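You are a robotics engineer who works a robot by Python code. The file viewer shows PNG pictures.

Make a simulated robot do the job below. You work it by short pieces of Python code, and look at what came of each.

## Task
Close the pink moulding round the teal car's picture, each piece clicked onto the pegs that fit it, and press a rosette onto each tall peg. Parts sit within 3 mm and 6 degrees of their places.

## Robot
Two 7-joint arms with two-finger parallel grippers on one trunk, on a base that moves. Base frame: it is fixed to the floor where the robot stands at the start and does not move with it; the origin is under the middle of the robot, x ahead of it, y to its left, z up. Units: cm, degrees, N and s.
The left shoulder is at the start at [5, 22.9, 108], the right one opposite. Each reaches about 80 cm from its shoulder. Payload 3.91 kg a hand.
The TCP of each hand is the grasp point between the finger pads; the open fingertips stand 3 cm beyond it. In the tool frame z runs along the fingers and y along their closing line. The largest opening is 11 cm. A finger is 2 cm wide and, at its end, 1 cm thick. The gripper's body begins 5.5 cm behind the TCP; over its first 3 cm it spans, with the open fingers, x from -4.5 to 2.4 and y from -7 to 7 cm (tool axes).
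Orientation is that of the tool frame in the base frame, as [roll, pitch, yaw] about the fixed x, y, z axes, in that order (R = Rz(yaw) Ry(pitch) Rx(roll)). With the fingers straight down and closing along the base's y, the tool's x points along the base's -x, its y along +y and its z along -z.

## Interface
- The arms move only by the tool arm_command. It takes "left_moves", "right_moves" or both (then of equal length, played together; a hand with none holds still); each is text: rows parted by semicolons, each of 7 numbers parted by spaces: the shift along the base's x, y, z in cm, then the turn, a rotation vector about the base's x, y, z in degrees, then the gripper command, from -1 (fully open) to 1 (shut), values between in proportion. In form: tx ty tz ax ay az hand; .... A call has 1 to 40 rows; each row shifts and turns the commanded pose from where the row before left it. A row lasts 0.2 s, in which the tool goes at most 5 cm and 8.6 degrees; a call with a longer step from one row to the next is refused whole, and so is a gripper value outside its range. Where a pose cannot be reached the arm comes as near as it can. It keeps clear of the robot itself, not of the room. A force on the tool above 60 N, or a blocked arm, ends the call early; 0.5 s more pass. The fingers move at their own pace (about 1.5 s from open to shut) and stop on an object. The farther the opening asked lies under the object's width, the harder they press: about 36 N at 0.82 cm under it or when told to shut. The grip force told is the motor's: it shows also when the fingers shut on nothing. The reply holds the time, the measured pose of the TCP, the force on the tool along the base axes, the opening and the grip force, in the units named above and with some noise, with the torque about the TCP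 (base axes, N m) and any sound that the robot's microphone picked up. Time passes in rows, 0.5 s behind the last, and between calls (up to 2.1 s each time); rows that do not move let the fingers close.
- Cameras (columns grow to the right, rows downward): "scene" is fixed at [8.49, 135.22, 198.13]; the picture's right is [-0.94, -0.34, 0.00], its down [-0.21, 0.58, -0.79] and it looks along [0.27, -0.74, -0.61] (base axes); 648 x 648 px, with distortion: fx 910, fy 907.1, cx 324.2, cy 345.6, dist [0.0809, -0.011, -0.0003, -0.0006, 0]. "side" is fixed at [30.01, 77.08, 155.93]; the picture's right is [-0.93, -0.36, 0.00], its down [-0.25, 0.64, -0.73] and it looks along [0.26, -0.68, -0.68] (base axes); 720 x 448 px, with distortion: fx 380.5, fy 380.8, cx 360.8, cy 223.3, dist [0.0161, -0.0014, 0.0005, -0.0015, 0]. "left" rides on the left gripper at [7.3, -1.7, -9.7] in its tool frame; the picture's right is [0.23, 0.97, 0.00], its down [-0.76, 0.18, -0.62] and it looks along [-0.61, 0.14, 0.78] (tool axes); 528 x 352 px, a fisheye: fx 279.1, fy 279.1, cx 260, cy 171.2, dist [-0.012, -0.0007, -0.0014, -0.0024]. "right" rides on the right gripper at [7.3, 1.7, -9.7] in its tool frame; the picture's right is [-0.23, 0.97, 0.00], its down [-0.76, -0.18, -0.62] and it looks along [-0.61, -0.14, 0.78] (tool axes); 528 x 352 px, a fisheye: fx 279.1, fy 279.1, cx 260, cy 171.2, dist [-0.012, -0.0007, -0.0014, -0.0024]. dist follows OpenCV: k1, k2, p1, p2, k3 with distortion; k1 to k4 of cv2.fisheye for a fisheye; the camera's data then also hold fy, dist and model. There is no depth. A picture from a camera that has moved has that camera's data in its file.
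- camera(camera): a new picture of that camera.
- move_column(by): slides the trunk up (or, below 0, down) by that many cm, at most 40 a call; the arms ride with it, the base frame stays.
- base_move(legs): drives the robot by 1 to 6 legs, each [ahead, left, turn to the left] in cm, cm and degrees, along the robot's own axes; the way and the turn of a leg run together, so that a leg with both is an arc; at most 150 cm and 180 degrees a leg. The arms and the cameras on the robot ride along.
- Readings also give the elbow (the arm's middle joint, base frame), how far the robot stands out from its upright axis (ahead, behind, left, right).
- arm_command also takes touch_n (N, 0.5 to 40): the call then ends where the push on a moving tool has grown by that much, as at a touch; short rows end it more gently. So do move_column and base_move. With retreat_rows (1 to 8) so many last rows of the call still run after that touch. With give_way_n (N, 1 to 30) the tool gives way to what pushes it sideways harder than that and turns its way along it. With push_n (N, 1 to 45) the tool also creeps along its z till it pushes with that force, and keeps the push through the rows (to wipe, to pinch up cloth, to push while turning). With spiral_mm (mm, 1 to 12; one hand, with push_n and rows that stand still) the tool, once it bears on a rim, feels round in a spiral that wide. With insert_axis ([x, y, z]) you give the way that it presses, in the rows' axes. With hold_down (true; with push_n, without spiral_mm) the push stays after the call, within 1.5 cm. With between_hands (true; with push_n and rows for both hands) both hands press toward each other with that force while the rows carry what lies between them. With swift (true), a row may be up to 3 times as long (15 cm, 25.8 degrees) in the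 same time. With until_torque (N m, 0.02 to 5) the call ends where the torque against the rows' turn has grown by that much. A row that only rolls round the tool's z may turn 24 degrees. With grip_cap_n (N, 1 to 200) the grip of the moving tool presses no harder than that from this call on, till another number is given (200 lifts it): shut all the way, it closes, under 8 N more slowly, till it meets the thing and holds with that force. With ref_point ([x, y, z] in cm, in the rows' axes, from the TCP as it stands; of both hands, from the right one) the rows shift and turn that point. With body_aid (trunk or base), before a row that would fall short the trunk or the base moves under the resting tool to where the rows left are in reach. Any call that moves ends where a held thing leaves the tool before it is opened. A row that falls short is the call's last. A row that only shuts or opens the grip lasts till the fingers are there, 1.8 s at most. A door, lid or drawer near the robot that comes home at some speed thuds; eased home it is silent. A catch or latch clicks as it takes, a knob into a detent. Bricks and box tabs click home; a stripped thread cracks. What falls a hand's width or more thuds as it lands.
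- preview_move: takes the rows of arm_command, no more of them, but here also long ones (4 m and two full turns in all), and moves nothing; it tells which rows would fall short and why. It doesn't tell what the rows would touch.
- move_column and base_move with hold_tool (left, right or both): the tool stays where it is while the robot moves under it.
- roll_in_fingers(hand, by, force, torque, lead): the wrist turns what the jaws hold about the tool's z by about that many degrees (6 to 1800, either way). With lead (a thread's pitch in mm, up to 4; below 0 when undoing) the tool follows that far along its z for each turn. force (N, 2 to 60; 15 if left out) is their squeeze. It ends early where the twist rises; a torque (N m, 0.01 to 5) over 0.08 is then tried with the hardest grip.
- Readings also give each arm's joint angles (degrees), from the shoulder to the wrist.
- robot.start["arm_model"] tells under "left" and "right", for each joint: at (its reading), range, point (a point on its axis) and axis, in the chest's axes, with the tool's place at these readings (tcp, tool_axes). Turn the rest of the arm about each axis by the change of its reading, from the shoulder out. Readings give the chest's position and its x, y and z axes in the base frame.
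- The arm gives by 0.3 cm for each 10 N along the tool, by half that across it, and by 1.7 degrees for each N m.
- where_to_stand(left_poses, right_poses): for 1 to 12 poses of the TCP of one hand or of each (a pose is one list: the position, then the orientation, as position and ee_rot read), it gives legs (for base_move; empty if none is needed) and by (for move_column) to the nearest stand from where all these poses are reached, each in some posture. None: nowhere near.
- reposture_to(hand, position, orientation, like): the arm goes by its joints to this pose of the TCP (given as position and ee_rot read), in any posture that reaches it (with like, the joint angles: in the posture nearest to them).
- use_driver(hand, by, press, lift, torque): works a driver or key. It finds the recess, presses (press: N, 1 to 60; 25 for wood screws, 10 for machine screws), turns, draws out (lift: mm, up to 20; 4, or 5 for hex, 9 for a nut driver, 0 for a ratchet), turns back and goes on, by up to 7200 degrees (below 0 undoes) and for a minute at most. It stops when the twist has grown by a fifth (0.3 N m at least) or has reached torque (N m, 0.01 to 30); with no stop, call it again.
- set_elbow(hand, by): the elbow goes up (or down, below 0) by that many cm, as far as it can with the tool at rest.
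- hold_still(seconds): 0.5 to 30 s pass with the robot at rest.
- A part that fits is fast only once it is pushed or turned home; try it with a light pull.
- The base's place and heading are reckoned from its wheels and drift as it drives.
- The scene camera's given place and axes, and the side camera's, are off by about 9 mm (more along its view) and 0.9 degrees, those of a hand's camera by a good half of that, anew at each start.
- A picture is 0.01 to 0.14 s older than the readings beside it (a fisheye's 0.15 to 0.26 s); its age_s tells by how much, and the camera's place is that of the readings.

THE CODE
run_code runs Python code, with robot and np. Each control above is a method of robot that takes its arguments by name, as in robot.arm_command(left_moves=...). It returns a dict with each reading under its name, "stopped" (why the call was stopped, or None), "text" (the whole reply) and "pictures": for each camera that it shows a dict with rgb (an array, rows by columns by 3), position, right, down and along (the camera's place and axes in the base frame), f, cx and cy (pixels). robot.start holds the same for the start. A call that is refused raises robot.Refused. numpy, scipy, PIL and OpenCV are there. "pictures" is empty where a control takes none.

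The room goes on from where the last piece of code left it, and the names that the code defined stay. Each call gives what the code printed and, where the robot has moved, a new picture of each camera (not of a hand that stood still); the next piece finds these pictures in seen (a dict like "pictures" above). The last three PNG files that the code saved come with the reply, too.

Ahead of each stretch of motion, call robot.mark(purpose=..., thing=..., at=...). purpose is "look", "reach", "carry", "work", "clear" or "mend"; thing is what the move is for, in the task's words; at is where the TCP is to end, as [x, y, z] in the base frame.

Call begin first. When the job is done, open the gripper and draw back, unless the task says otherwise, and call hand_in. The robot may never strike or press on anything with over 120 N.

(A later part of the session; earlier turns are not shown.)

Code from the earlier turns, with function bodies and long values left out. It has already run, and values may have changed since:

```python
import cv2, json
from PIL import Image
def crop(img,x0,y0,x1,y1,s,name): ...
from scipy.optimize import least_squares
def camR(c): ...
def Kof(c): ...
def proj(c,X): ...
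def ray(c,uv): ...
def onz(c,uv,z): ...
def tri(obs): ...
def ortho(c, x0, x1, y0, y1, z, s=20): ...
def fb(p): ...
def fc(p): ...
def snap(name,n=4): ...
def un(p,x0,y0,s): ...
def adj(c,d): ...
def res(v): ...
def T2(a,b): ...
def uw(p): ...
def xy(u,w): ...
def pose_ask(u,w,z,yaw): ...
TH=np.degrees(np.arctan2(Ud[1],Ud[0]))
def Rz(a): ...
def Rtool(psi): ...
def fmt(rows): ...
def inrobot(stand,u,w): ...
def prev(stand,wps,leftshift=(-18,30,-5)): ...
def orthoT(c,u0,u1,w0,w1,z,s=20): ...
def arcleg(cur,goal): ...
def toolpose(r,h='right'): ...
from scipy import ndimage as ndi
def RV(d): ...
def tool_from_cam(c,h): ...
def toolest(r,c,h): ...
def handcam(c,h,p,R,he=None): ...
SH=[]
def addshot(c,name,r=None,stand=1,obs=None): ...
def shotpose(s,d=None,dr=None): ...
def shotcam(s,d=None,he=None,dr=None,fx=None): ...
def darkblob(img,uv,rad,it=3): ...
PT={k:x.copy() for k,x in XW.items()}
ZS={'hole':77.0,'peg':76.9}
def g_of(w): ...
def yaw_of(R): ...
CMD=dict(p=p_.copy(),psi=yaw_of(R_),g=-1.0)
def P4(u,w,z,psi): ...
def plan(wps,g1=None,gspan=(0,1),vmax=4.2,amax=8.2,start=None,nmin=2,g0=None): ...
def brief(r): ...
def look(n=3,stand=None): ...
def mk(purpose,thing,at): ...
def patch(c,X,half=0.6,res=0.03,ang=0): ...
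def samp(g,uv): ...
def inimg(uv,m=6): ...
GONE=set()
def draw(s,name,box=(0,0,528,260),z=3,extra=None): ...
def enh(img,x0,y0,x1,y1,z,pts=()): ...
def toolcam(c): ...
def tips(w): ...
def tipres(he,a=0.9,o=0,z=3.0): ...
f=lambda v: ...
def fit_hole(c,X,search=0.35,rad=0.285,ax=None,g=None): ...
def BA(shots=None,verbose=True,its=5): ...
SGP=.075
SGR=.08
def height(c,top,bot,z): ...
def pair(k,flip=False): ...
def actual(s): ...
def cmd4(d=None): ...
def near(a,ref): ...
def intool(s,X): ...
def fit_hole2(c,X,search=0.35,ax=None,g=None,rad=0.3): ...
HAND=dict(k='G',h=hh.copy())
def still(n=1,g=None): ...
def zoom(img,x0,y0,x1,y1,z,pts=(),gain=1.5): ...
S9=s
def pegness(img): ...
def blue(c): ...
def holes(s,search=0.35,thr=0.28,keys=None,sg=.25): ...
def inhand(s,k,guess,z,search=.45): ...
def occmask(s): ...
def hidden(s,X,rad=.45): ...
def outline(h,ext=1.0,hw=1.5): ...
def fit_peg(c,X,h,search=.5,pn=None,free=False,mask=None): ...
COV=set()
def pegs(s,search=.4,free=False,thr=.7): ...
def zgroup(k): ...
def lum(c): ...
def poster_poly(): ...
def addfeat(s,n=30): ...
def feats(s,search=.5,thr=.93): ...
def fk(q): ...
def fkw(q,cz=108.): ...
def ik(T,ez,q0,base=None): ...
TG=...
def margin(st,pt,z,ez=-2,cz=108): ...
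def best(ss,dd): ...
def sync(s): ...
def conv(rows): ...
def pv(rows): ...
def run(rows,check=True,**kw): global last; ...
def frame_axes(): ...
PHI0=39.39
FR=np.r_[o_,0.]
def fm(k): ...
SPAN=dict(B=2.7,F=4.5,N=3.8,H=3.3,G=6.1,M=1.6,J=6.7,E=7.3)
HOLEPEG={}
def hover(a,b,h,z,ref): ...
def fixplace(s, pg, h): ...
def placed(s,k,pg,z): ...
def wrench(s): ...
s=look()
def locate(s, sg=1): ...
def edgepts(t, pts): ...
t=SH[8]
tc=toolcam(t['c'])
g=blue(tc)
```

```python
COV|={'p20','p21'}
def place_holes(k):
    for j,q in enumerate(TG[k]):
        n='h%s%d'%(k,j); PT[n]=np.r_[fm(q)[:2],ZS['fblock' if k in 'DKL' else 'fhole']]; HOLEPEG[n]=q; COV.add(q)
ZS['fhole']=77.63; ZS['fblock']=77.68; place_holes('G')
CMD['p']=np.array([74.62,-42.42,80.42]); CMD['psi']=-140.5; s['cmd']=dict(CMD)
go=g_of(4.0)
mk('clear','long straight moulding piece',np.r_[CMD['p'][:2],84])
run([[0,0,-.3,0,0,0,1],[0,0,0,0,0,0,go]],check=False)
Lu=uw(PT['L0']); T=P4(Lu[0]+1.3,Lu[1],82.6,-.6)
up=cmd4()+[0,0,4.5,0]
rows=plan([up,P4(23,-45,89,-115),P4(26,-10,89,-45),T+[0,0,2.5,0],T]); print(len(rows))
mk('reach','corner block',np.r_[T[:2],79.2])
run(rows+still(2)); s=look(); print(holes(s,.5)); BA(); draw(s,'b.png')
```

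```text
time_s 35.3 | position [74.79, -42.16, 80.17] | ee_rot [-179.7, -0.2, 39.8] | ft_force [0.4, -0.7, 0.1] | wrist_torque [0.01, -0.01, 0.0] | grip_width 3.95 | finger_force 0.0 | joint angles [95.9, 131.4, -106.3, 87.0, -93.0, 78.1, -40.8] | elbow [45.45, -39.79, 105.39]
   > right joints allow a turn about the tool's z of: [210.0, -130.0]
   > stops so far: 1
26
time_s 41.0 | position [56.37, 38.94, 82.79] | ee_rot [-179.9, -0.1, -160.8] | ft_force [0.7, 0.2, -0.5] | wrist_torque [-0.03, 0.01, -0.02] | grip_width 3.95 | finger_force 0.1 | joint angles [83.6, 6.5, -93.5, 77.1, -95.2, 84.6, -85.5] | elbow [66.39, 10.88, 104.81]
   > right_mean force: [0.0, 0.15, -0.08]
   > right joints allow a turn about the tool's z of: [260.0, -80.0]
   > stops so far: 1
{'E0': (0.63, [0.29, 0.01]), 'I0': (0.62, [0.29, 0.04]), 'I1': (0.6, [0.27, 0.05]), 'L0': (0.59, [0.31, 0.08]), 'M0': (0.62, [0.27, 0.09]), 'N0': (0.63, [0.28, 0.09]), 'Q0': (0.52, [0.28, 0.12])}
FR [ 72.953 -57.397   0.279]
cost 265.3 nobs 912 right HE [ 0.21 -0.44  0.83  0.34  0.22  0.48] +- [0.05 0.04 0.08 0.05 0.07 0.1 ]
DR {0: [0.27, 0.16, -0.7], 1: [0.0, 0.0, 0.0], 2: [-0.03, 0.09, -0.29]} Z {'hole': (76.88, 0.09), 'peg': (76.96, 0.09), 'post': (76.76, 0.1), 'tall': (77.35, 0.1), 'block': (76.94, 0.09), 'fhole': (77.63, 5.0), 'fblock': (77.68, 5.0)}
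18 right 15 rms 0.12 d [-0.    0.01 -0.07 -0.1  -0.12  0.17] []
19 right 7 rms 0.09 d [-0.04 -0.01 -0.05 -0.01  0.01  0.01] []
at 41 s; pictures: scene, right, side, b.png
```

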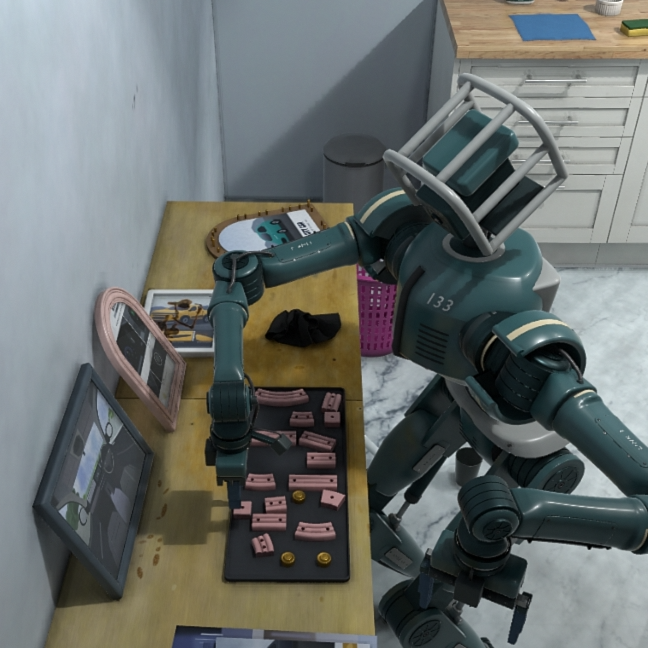

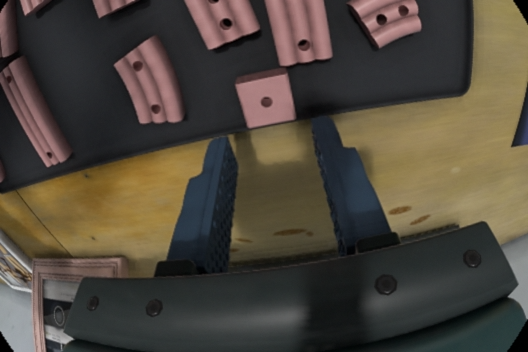

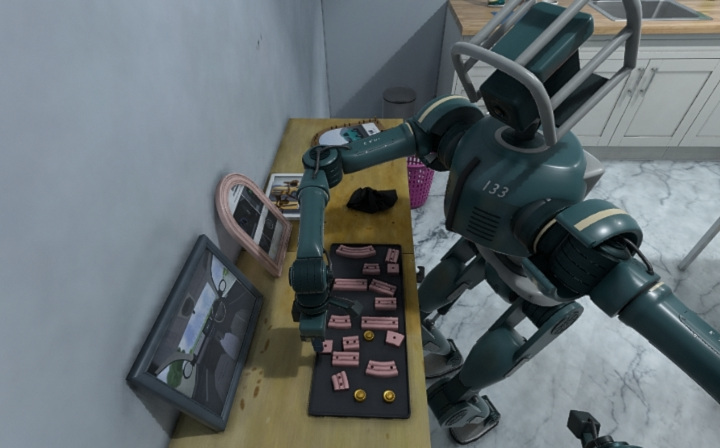

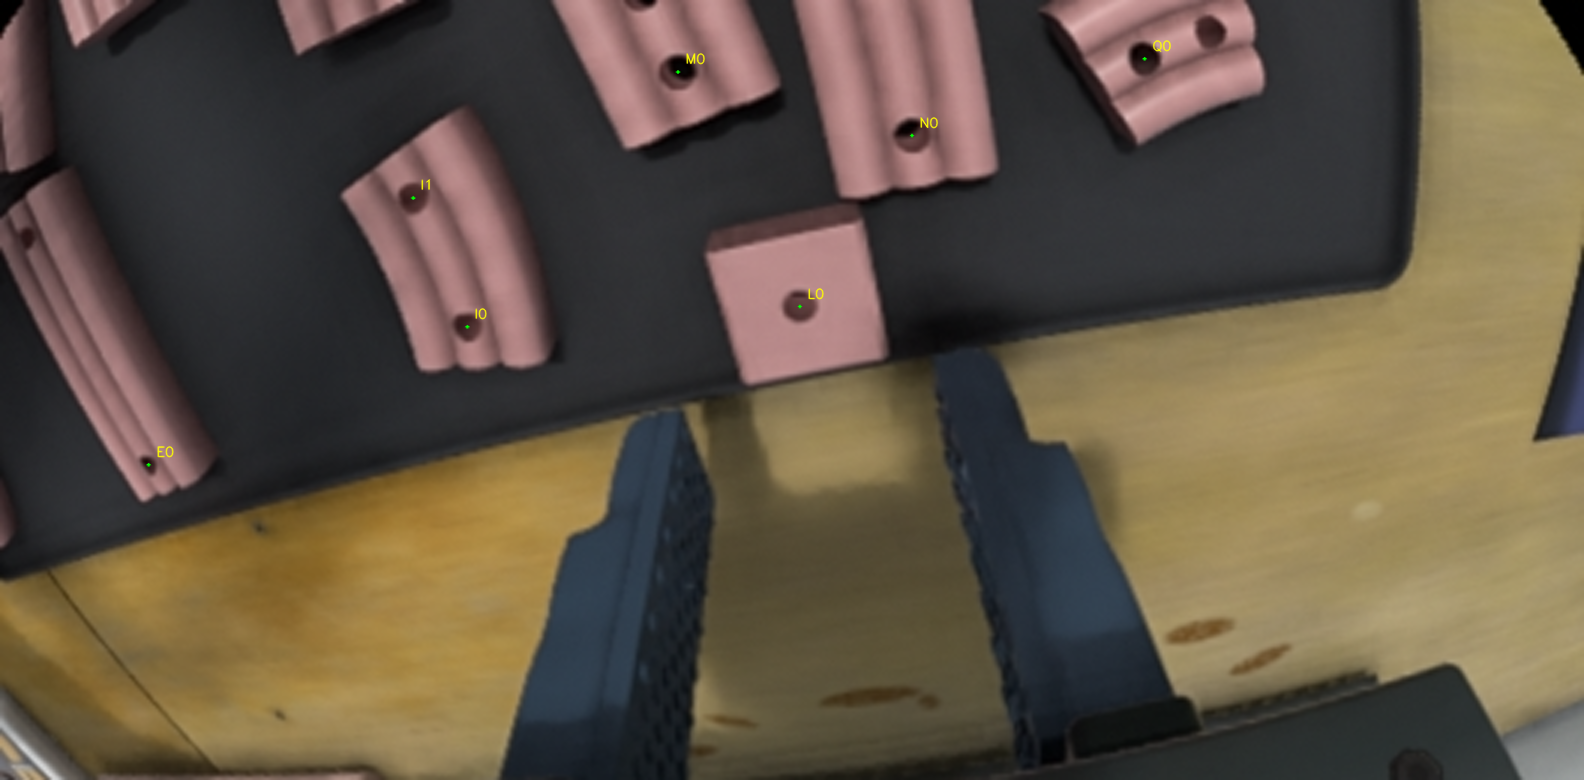

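```python
def edge_line(c,X,nrm,dist,half,g=None,rng=.3,lo=None,n=15):
    # bright-to-dark step outward along nrm (horizontal), about dist from X; returns distance and tilt (deg)
    g=blue(c) if g is None else g; nrm=np.r_[nrm[:2],0]; t=np.array([-nrm[1],nrm[0],0]); r=np.linspace(dist-rng,dist+rng,121); out=[]
    for a in np.linspace(-half if lo is None else lo,half,n):
        I=samp(g,proj(c,X+a*t+np.outer(r,nrm))); dI=ndi.gaussian_filter1d(I,4,order=1); k=dI.argmin()
        if 3<k<117: out.append((a,r[k],-dI[k]))
    o=np.array(out); so=least_squares(lambda v:o[:,1]-v[0]-v[1]*o[:,0],[np.median(o[:,1]),0],loss='soft_l1',f_scale=.015)
    return so.x[0],-np.degrees(np.arctan(so.x[1])),np.std(so.fun)
def dirv(a): return np.array([np.cos(np.radians(a)),np.sin(np.radians(a)),0])
c=shotcam(s)
for a in(0,90,180,270): print(a,np.round(edge_line(c,PT['L0'],dirv(TH+a-.5),1.5,1.2),3))
print(height(c,un((711,253),0,0,3),un((708,233),0,0,3),PT['L0'][2]))
print(actual(s)-cmd4(),PT['L0'])
# ends of the straight pieces
for t,k in[(s,'N'),(SH[8],'F'),(SH[8],'J'),(SH[7],'G'),(s,'M')]:
    m,a=pair(k); print(k,np.round(edge_line(shotcam(t),PT[k+'0']-[0,0,.0],dirv(a),1.0,.15),3))
```

```text
0 [ 1.479 -0.349  0.007]
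90 [ 1.503 -0.4    0.01 ]
180 [ 1.445 -0.399  0.007]
270 [ 1.475 -0.523  0.012]
(np.float64(1.04), np.float64(2.55))
[-0.22160484 -0.03529489  0.21776142  0.25160199] [55.5892719  38.25652448 76.9525027 ]
N [ 0.987 -1.825  0.005]
F [0.983 3.372 0.003]
J [ 0.98  -0.941  0.003]
G [1.035 2.373 0.021]
M [0.991 1.028 0.004]
at 41 s; pictures: none, as the robot has not moved
```

```python
def descend_grip(s,T,thing,touch=8):
    T=np.array(T,float); T[3]=near(T[3],CMD['psi']); Tc=T-(actual(s)-cmd4())
    mk('reach',thing,T)
    rows=plan([np.r_[Tc[:2],Tc[2]+1.4,Tc[3]],Tc],vmax=1.6,amax=4)+still(1)+still(1,1)
    return run(rows)
def grip_look(k,hguess,ztop=None):
    global s
    GONE.add(k); s=look(); s['held']=(outline(np.array(hguess)),(2.1,3.6)); s['sg']=1.5
    o=holes(s,.3); BA(verbose=False)
    z=intool(s,[PT[j] for j in(k+'0',k+'1') if j in PT])[:,2].mean()
    h=inhand(s,k,hguess,z); HAND.clear(); HAND.update(k=k,h=h,s=s); s['held']=(outline(h),(z,z+1.2)); s.pop('mask',None)
    print(len(o),'landmarks; d',np.round(s['d'],2),'span',round(np.linalg.norm(h[0]-h[-1]),3),SPAN.get(k),'actual-cmd',np.round(actual(s)-cmd4(),2))
    draw(s,'b.png',(130,20,400,240),4,extra=proj(toolcam(s['c']),h)); return s
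psi=TH-.9
descend_grip(s,np.r_[(PT['L0']+1.32*dirv(psi))[:2],79.27,psi],'corner block')
grip_look('L',[(1.32,0)])
tc=toolcam(s['c'])
for a in(0,180): print(a,np.round(edge_line(tc,HAND['h'][0],dirv(a),1.47,1.1),3))
for a in(90,270): print(a,np.round(edge_line(tc,HAND['h'][0]+[.6,0,0],dirv(a),1.47,.6),3))
```

```text
time_s 42.8 | position [56.71, 38.9, 79.03] | ee_rot [-179.9, -0.1, -161.4] | ft_force [-0.7, 0.5, -0.9] | wrist_torque [0.0, 0.02, -0.02] | grip_width 2.9 | finger_force 36.3 | joint angles [80.3, 6.0, -95.6, 74.8, -97.5, 81.3, -86.2] | elbow [66.09, 10.87, 103.08]
   > right_mean force: [-0.12, -0.08, 0.26]
   > right joints allow a turn about the tool's z of: [260.0, -80.0]
   > stops so far: 1
L [ 1.315 -0.008  2.275] 0.56 0.34 [266.58 127.81]
7 landmarks; d [-0.03 -0.07  0.04 -0.07 -0.01  0.01] span 0.0 None actual-cmd [-0.21 -0.04  0.17  0.22]
0 [1.455 0.04  0.006]
180 [ 1.433 -0.199  0.015]
90 [1.452 8.84  0.049]
270 [ 1.454 -0.448  0.027]
at 43 s; pictures: scene, right, side, b.png
```

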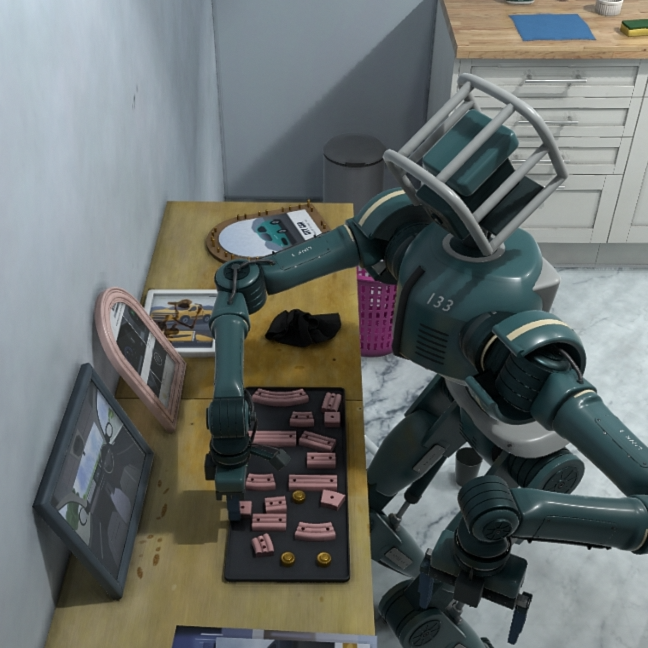

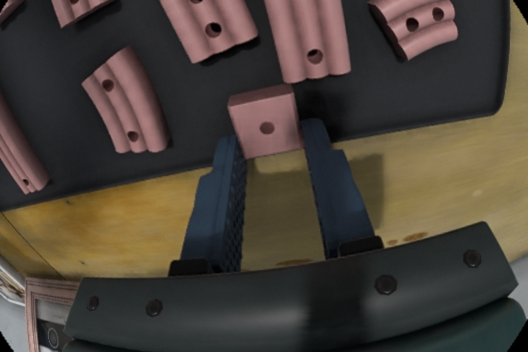

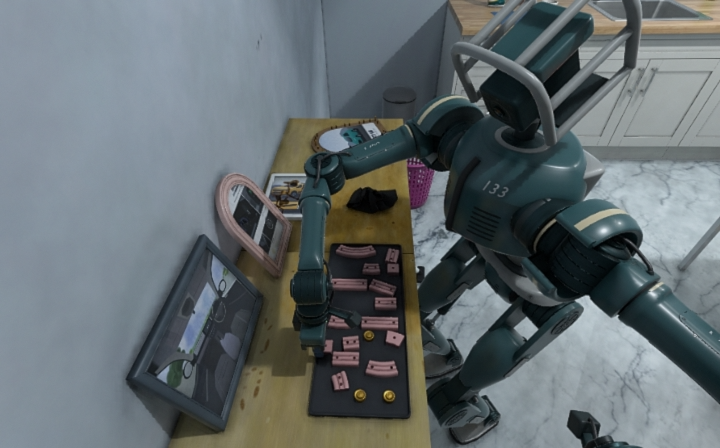

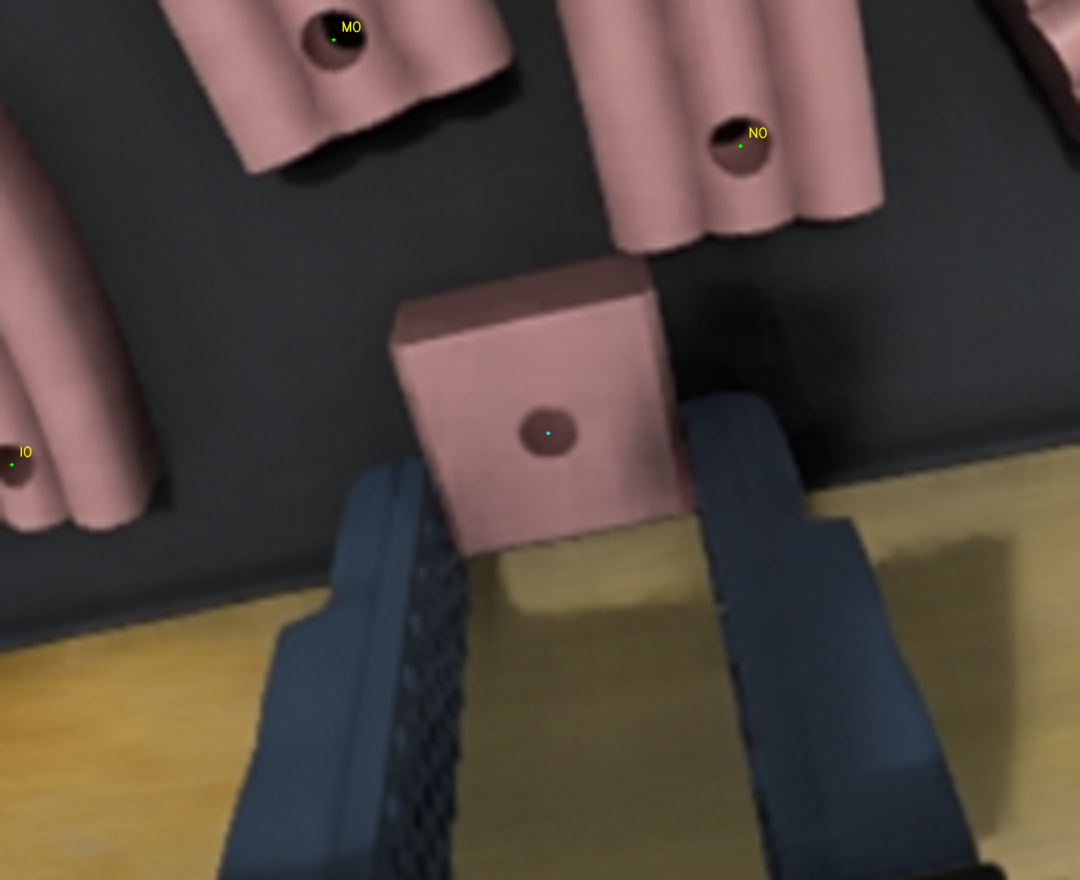

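```python
def carry(T,thing,zend,via=None,zc=88.5):
    T=np.array(T,float); a=cmd4(); up=a+[0,0,4.,0]; au=uw(a); tu=uw(T)
    if via is None:
        f1,f2=.28,.68
        via=[np.r_[xy(max(au[0],22)+1,min(au[1]-8,au[1]+(tu[1]-au[1])*f1)),zc,a[3]+(T[3]-a[3])*f1],np.r_[xy(max(22,(22+tu[0])/2),au[1]+(tu[1]-au[1])*f2),zc,a[3]+(T[3]-a[3])*f2]]
    rows=plan([up]+via+[T+[0,0,2.,0],T]); mk('carry',thing,np.r_[T[:2],zend]); print(len(rows),'rows')
    return run(rows+still(2))
def flook(search=.4,sg=2.5,keep=False):
    global s
    s=look(); 
    if HAND: s['held']=HAND['s']['held']
    for it in range(2):
        f=feats(s,search if it==0 else .125,.9); p=pegs(s,search if it==0 else .1); h=holes(s,search if it==0 else .1,keys=[k for k in HOLEPEG],sg=.35)
        locate(s,sg)
    if not keep: SH.pop()
    print(list(f),list(p),h); return s
def hover1(pg,h,z,psi):
    return np.r_[(fm(pg)-Rtool(psi)@h[0])[:2],z,psi]
PHI=lambda: PHI0+FR[2]
T=hover1('p24',HAND['h'],83.0,PHI()-180); print(T)
carry(T,'corner block',79.9); flook()
d=fixplace(s,('p24',),HAND['h']); d[3]=near(PHI()-180-actual(s)[3],0); print(np.round(d,3),np.round(actual(s)-cmd4(),2)); inhand(s,'L',HAND['h'],HAND['h'][0,2]); draw(s,'b.png')
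```

```text
[  65.23751781  -50.1667701    83.         -140.33387254]
27 rows
time_s 48.7 | position [65.29, -50.05, 83.14] | ee_rot [-179.9, -0.1, 40.4] | ft_force [-0.9, -0.7, 1.0] | wrist_torque [0.03, 0.01, -0.02] | grip_width 2.89 | finger_force 35.8 | joint angles [90.6, 146.2, -100.0, 86.6, -89.8, 80.3, -57.2] | elbow [37.51, -39.23, 107.28]
   > right_mean force: [0.19, -0.2, -0.3]
   > right joints allow a turn about the tool's z of: [230.0, -110.0]
   > stops so far: 1
located with 5 points, rms 0.33 d [ 0.   -0.08 -0.1   0.    0.06 -0.22]
located with 5 points, rms 0.33 d [ 0.   -0.08 -0.1   0.01  0.06 -0.22]
[] ['p23', 'p25', 'p26', 'p27', 'p28'] {}
[ 0.203  0.153  0.    -0.211] [-0.2  -0.16  0.17  0.21]
L [ 1.299 -0.003  2.275] 0.49 0.35 [266.78 128.09]
at 49 s; pictures: scene, right, side, b.png
```

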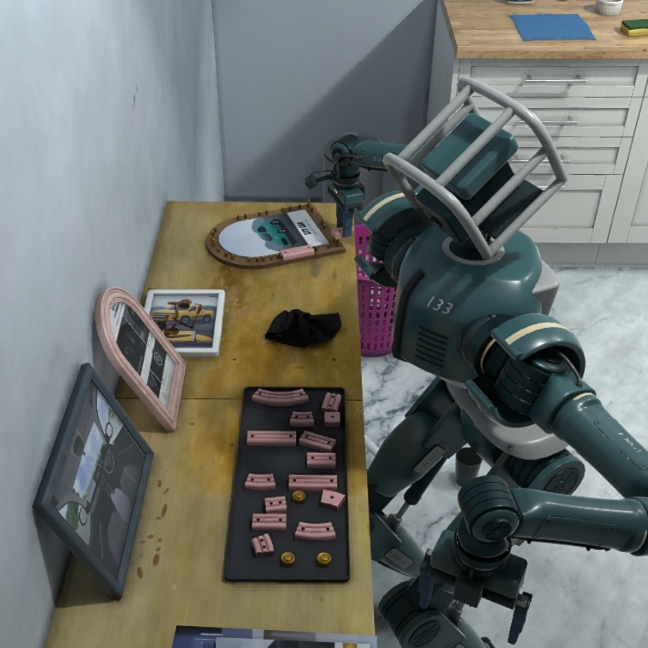

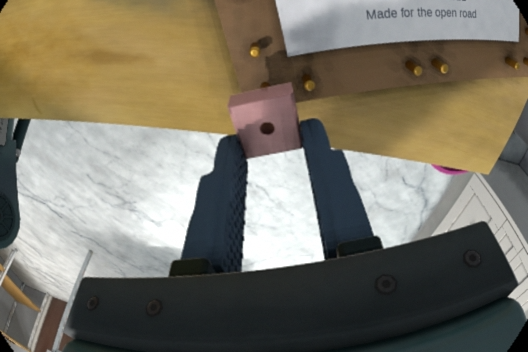

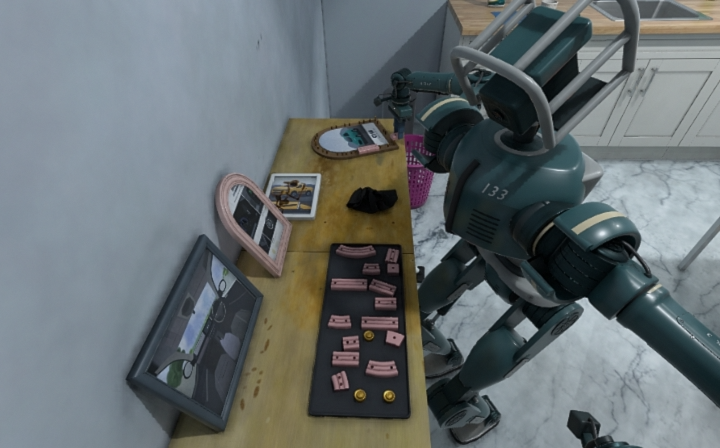

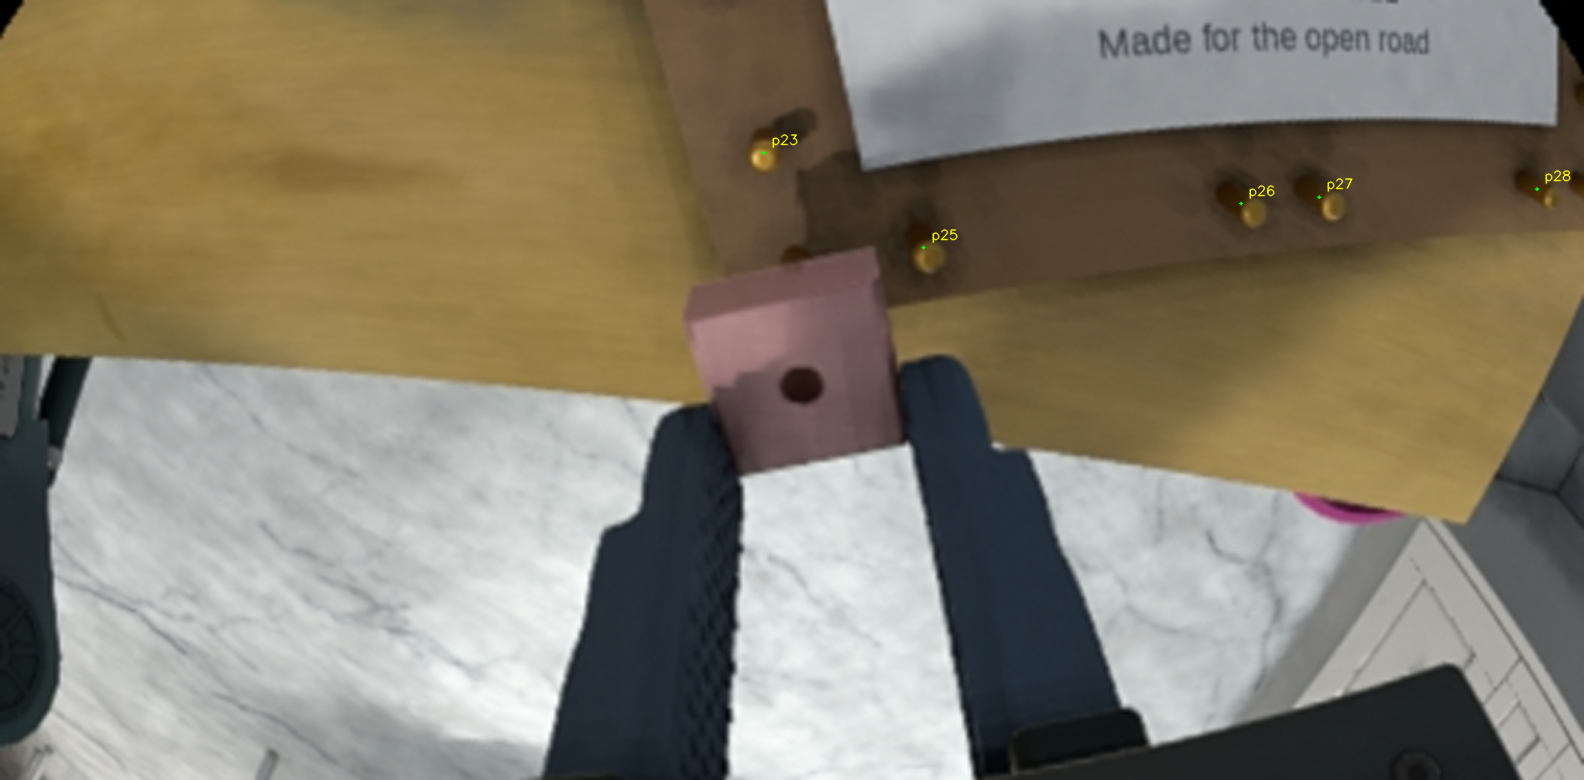

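```python
def lower(s,d,zend,thing,touch=5):
    sync(s); a=cmd4(); g=CMD['g']; mk('work',thing,np.r_[(a+d)[:2],zend-.1])
    dz=a[2]-zend; n=int(np.ceil((dz-.45)/.42)); st=(dz-.45)/n
    rows=[[d[0]*.7,d[1]*.7,-.08,0,0,d[3]*.7,g],[d[0]*.3,d[1]*.3,-.17,0,0,d[3]*.3,g]]+[[0,0,-st,0,0,0,g]]*n+[[0,0,-.2,0,0,0,g]]
    return run(rows+still(1),touch_n=touch)
lower(s,d,80.05,'corner block, onto its tall peg'); flook()
print(np.round(actual(s),2),np.round(fixplace(s,('p24',),HAND['h']),3),near(PHI()-180-actual(s)[3],0)); inhand(s,'L',HAND['h'],HAND['h'][0,2]); draw(s,'b.png'); wrench(s)
```

```text
time_s 51.1 | position [65.44, -49.85, 80.08] | ee_rot [179.9, 0.0, 39.7] | ft_force [-0.2, 0.3, 2.5] | wrist_torque [0.01, -0.02, -0.02] | grip_width 2.89 | finger_force 35.9 | joint angles [93.0, 145.1, -104.9, 85.3, -91.3, 76.6, -56.5] | elbow [38.06, -39.55, 105.9]
   > right joints allow a turn about the tool's z of: [230.0, -110.0]
   > stops so far: 1
located with 2 points, rms 0.11 d [ 0.04  0.04 -0.03  0.01  0.01  0.03]
located with 2 points, rms 0.11 d [ 0.04  0.04 -0.03  0.01  0.01  0.03]
[] ['p26', 'p27'] {}
[  65.27  -50.09   80.11 -140.47] [-0.037 -0.076  0.     0.   ] 0.13601234776325555
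L [ 1.34  -0.001  2.275] 0.43 0.33 [266.63 127.33]
F tool [ 0.  -0.4 -2.5] contact at x,y [0.82 0.63]
at 51 s; pictures: scene, right, side, b.png
```

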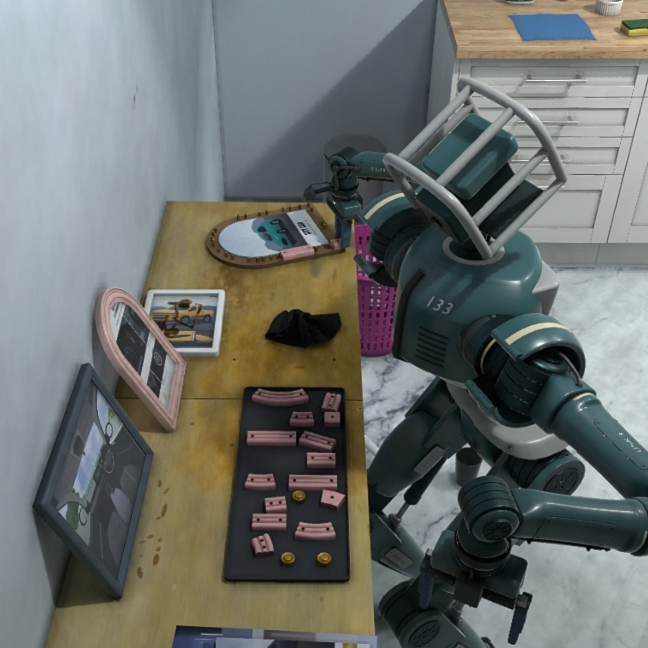

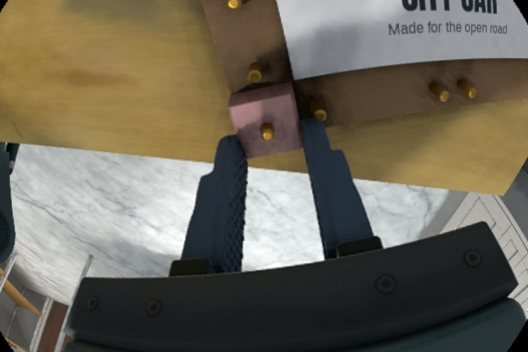

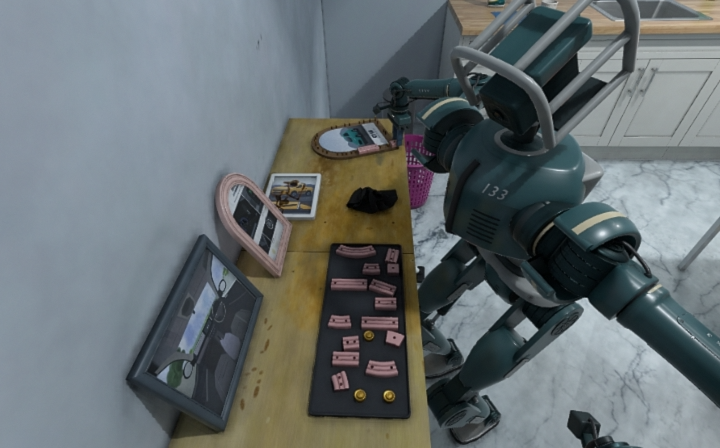

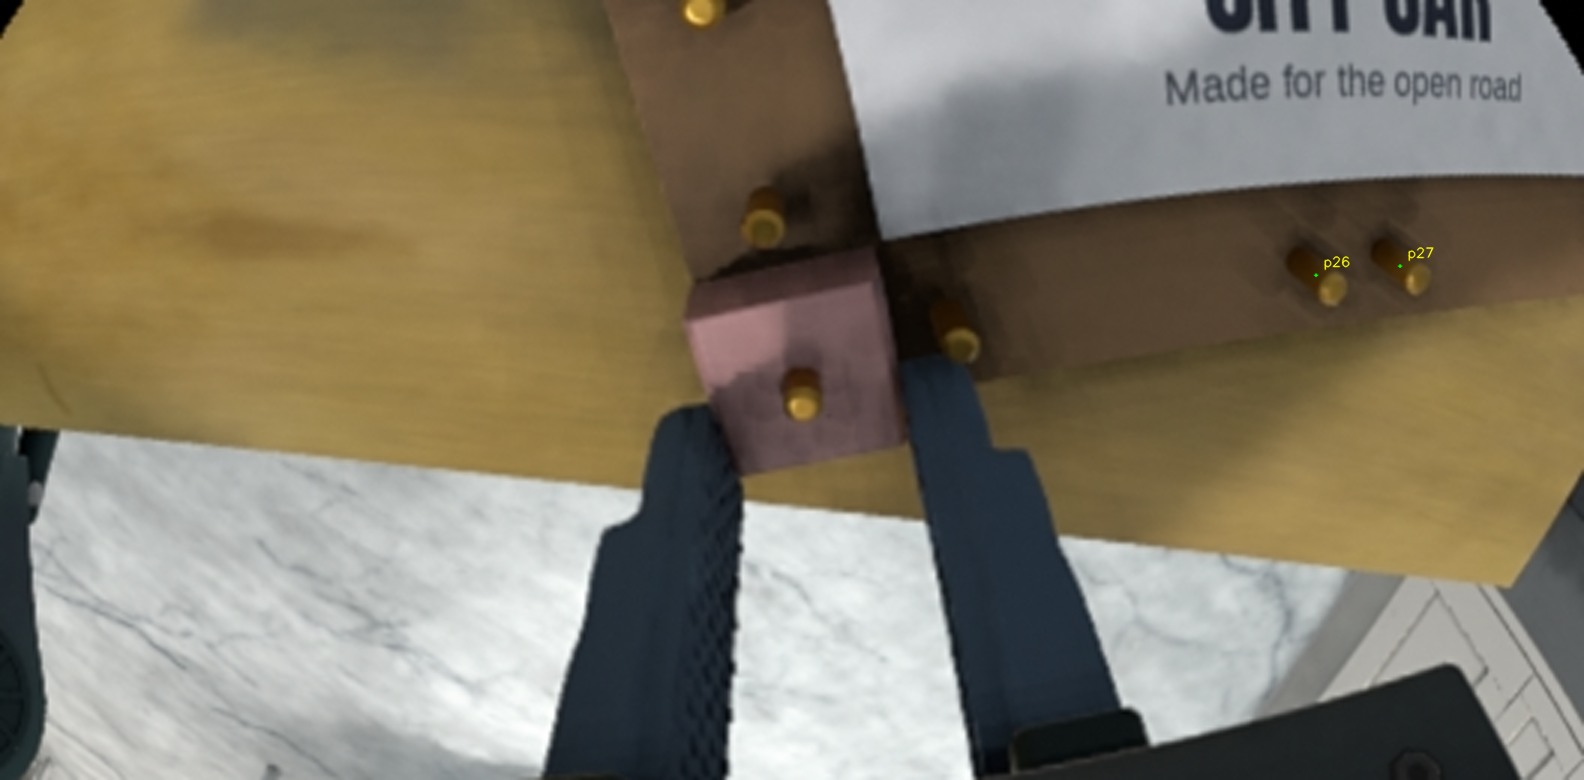

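```python
sync(s)
run(still(7),check=False,push_n=20); flook()
print(np.round(actual(s),2)); inhand(s,'L',HAND['h'],HAND['h'][0,2]); draw(s,'b.png',(130,20,400,240),4); wrench(s)
```

```text
time_s 52.7 | position [65.54, -49.9, 79.96] | ee_rot [180.0, -0.4, 39.9] | ft_force [-1.7, -0.4, 19.5] | wrist_torque [0.14, -0.04, 0.01] | grip_width 2.89 | finger_force 36.6 | joint angles [93.2, 144.9, -105.3, 84.9, -91.2, 76.3, -56.8] | elbow [38.12, -39.39, 105.92]
   > right_mean force: [-0.78, -1.03, 16.57]
   > right joints allow a turn about the tool's z of: [230.0, -110.0]
   > heard: snap
   > stops so far: 1
located with 2 points, rms 0.05 d [-0.06  0.04 -0.02  0.    0.   -0.01]
located with 2 points, rms 0.05 d [-0.06  0.04 -0.02  0.    0.   -0.01]
[] ['p26', 'p27'] {}
[  65.26  -50.07   80.05 -140.46]
L [ 1.314 -0.007  2.275] 0.37 0.35 [266.62 127.82]
F tool [ -1.5  -0.8 -19.5] contact at x,y [ 0.84 -0.3 ]
at 53 s; pictures: scene, side, b.png
```

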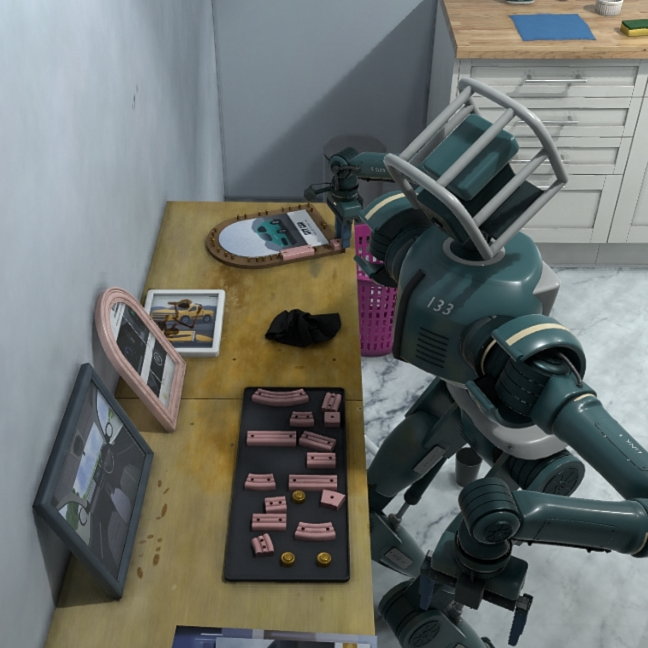

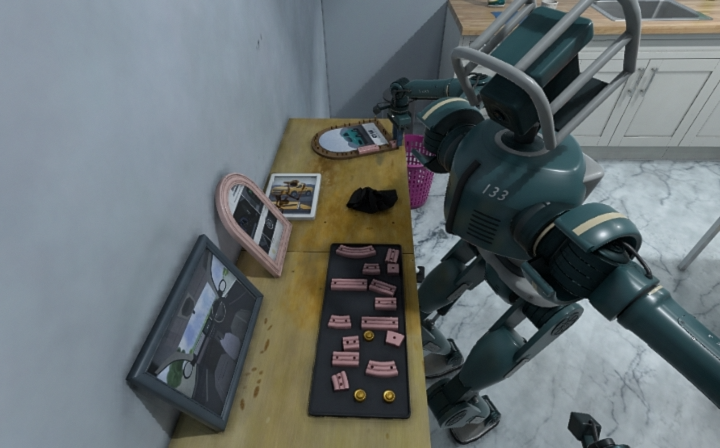

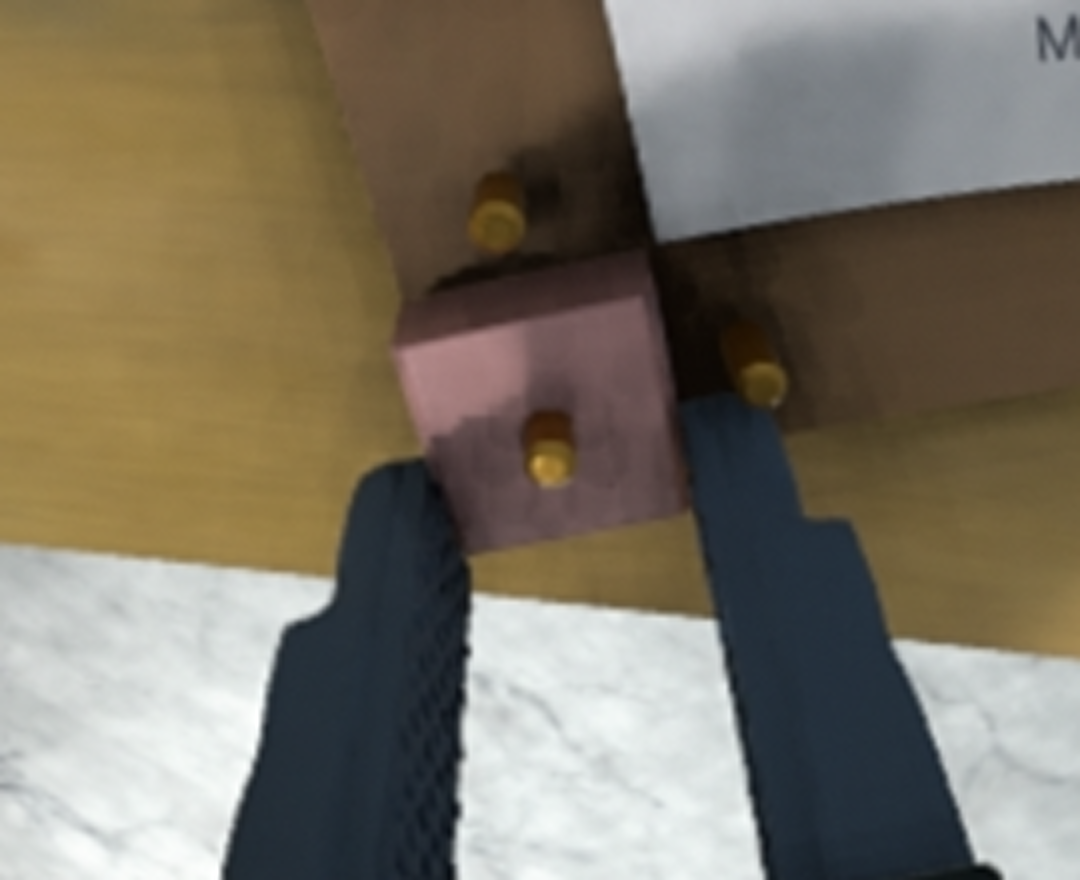

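```python
def pull(thing,up=1.27):
    global s,SEAT
    SEAT=actual(s).copy(); s0=s; z0=s['p'][2]
    mk('work',thing+', light pull',SEAT+[0,0,.25,0])
    run([[0,0,up*f,0,0,0,1] for f in(.45,.35,.2)]+still(3),check=False)
    flook(sg=4); print('hand rose %.2f by the readings, %.2f against the board'%(s['p'][2]-z0,actual(s)[2]-SEAT[2]))
    CMD['p']=SEAT[:3]+[0,0,up-1.0]; CMD['psi']=SEAT[3]
def release(k,thing,w=4.0,down=.25):
    mk('clear',thing,np.r_[CMD['p'][:2],CMD['p'][2]+4])
    run([[0,0,-down,0,0,0,1],[0,0,0,0,0,0,g_of(w)]],check=False); HAND.clear()
    if k in TG and k not in 'DKL': place_holes(k)
    elif k in TG: COV.add(TG[k][0])
pull('corner block')
```

```text
time_s 54.0 | position [65.44, -49.85, 80.25] | ee_rot [-179.7, 0.1, 39.9] | ft_force [0.9, 0.8, -4.0] | wrist_torque [-0.02, 0.15, -0.01] | grip_width 2.89 | finger_force 35.9 | joint angles [92.3, 144.9, -104.8, 85.4, -90.8, 76.7, -56.5] | elbow [38.11, -39.39, 106.41]
   > right_mean force: [1.19, 0.17, -4.27]
   > right joints allow a turn about the tool's z of: [230.0, -110.0]
   > stops so far: 1
located with 2 points, rms 0.03 d [-0.06  0.06 -0.06  0.02  0.02  0.01]
located with 2 points, rms 0.03 d [-0.06  0.07 -0.06  0.02  0.02  0.01]
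[] ['p26', 'p27'] {}
hand rose 0.20 by the readings, 0.16 against the board
at 54 s; pictures: scene, side
```

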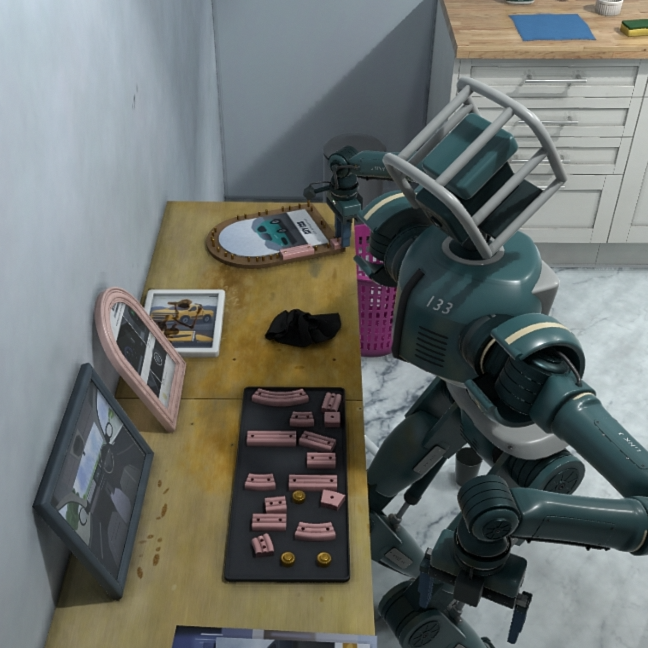

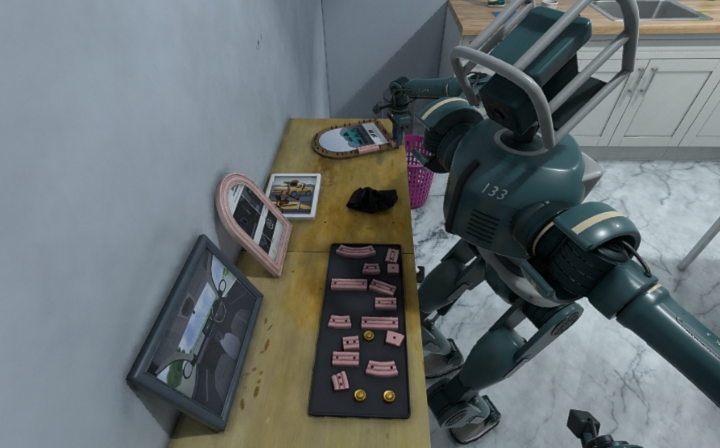

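```python
def fetch(T,thing,w,zend=79.2,via=None,zc=88.5):
    T=np.array(T,float); a=cmd4(); up=a+[0,0,4.,0]; au=uw(a); tu=uw(T)
    if via is None:
        f1,f2=.32,.72
        via=[np.r_[xy(max(22,(22+au[0])/2),au[1]+(tu[1]-au[1])*f1),zc,a[3]+(T[3]-a[3])*f1],np.r_[xy(max(tu[0],22)+1,min(tu[1]-8,au[1]+(tu[1]-au[1])*f2)),zc,a[3]+(T[3]-a[3])*f2]]
    rows=plan([up]+via+[T+[0,0,2.,0],T],g_of(w),gspan=(.3,.8)); mk('reach',thing,np.r_[T[:2],zend]); print(len(rows),'rows')
    global s
    run(rows+still(2,g_of(w))); s=look(); print(holes(s,.5)); BA(); sync(s); draw(s,'b.png'); return s
release('L','corner block',3.6,.3)
m,a=pair('J'); T=np.r_[(m-.12*dirv(a))[:2],82.8,a]
fetch(T,'long straight moulding piece',3.6)
def footprint(c,T,w,name,half=6,z=None):
    z=ZS['hole']-.15 if z is None else z; u,w_=uw(T); sc_=60
    o=orthoT(c,u-half,u+half,w_-half,w_+half,z,sc_); R=Rtool(T[3])
    for sg in(-1,1):
        q=uw(np.array([T[:3]+R@[x,sg*(w/2+y),0] for x,y in[(-.98,.05),(.98,.05),(.98,1.1),(-.98,1.1)]]))
        cv2.polylines(o,[np.c_[(w_+half-q[:,1])*sc_,(u+half-q[:,0])*sc_].astype(np.int32)],True,(0,255,0),1)
    Image.fromarray(o).save(name)
footprint(shotcam(s),T,3.6,'a.png')
```

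```text
time_s 54.9 | position [65.35, -49.85, 80.17] | ee_rot [-179.9, -0.2, 39.9] | ft_force [0.0, -1.0, -0.3] | wrist_torque [0.02, 0.0, 0.0] | grip_width 3.6 | finger_force 0.1 | joint angles [92.5, 145.0, -105.0, 85.4, -90.7, 76.3, -56.6] | elbow [38.32, -39.62, 106.3]
   > right joints allow a turn about the tool's z of: [230.0, -110.0]
   > stops so far: 1
26 rows
time_s 60.7 | position [45.72, 28.24, 82.82] | ee_rot [179.9, 0.0, -161.2] | ft_force [0.7, -0.2, 0.3] | wrist_torque [0.04, -0.03, -0.01] | grip_width 3.6 | finger_force 0.1 | joint angles [81.8, 12.1, -93.0, 111.3, -99.3, 88.4, -56.6] | elbow [68.33, 8.34, 103.04]
   > right_mean force: [0.03, 0.2, -0.02]
   > right joints allow a turn about the tool's z of: [240.0, -110.0]
   > stops so far: 1
   chest [23.57, 4.52, 107.42]
{'A0': (0.59, [0.04, -0.08]), 'A1': (0.52, [0.04, -0.08]), 'B0': (0.61, [-0.05, -0.03]), 'B1': (0.58, [-0.03, -0.04]), 'C0': (0.52, [-0.01, -0.04]), 'C1': (0.53, [-0.02, -0.0]), 'D0': (0.64, [0.0, -0.01]), 'E1': (0.55, [-0.02, -0.02]), 'F0': (0.51, [-0.02, -0.02]), 'F1': (0.54, [-0.01, -0.02]), 'H0': (0.57, [-0.03, -0.02]), 'H1': (0.52, [-0.02, -0.03]), 'I0': (0.56, [-0.02, -0.05]), 'I1': (0.54, [-0.0, -0.03]), 'J0': (0.55, [-0.02, -0.02]), 'J1': (0.59, [-0.02, -0.02]), 'K0': (0.57, [-0.04, -0.04]), 'N0': (0.6, [-0.04, -0.04]), 'N1': (0.59, [-0.04, -0.04]), 'O0': (0.57, [-0.04, -0.07]), 'O1': (0.59, [-0.0, -0.04]), 'Q0': (0.6, [-0.07, -0.04]), 'Q1': (0.57, [-0.1, -0.05])}
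FR [ 72.956 -57.404   0.283]
cost 284.0 nobs 972 right HE [ 0.2  -0.44  0.83  0.33  0.24  0.48] +- [0.05 0.04 0.08 0.04 0.06 0.09]
DR {0: [0.27, 0.14, -0.7], 1: [0.0, 0.0, 0.0], 2: [-0.03, 0.07, -0.28]} Z {'hole': (76.86, 0.09), 'peg': (76.95, 0.08), 'post': (76.76, 0.1), 'tall': (77.34, 0.1), 'block': (76.92, 0.09), 'fhole': (77.63, 5.0), 'fblock': (77.68, 5.0)}
20 right 7 rms 0.12 d [-0.04 -0.07  0.05 -0.06 -0.    0.03] []
21 right 23 rms 0.17 d [ 0.02  0.01  0.01  0.04  0.04 -0.02] []
at 61 s; pictures: scene, right, side, b.png, a.png
```

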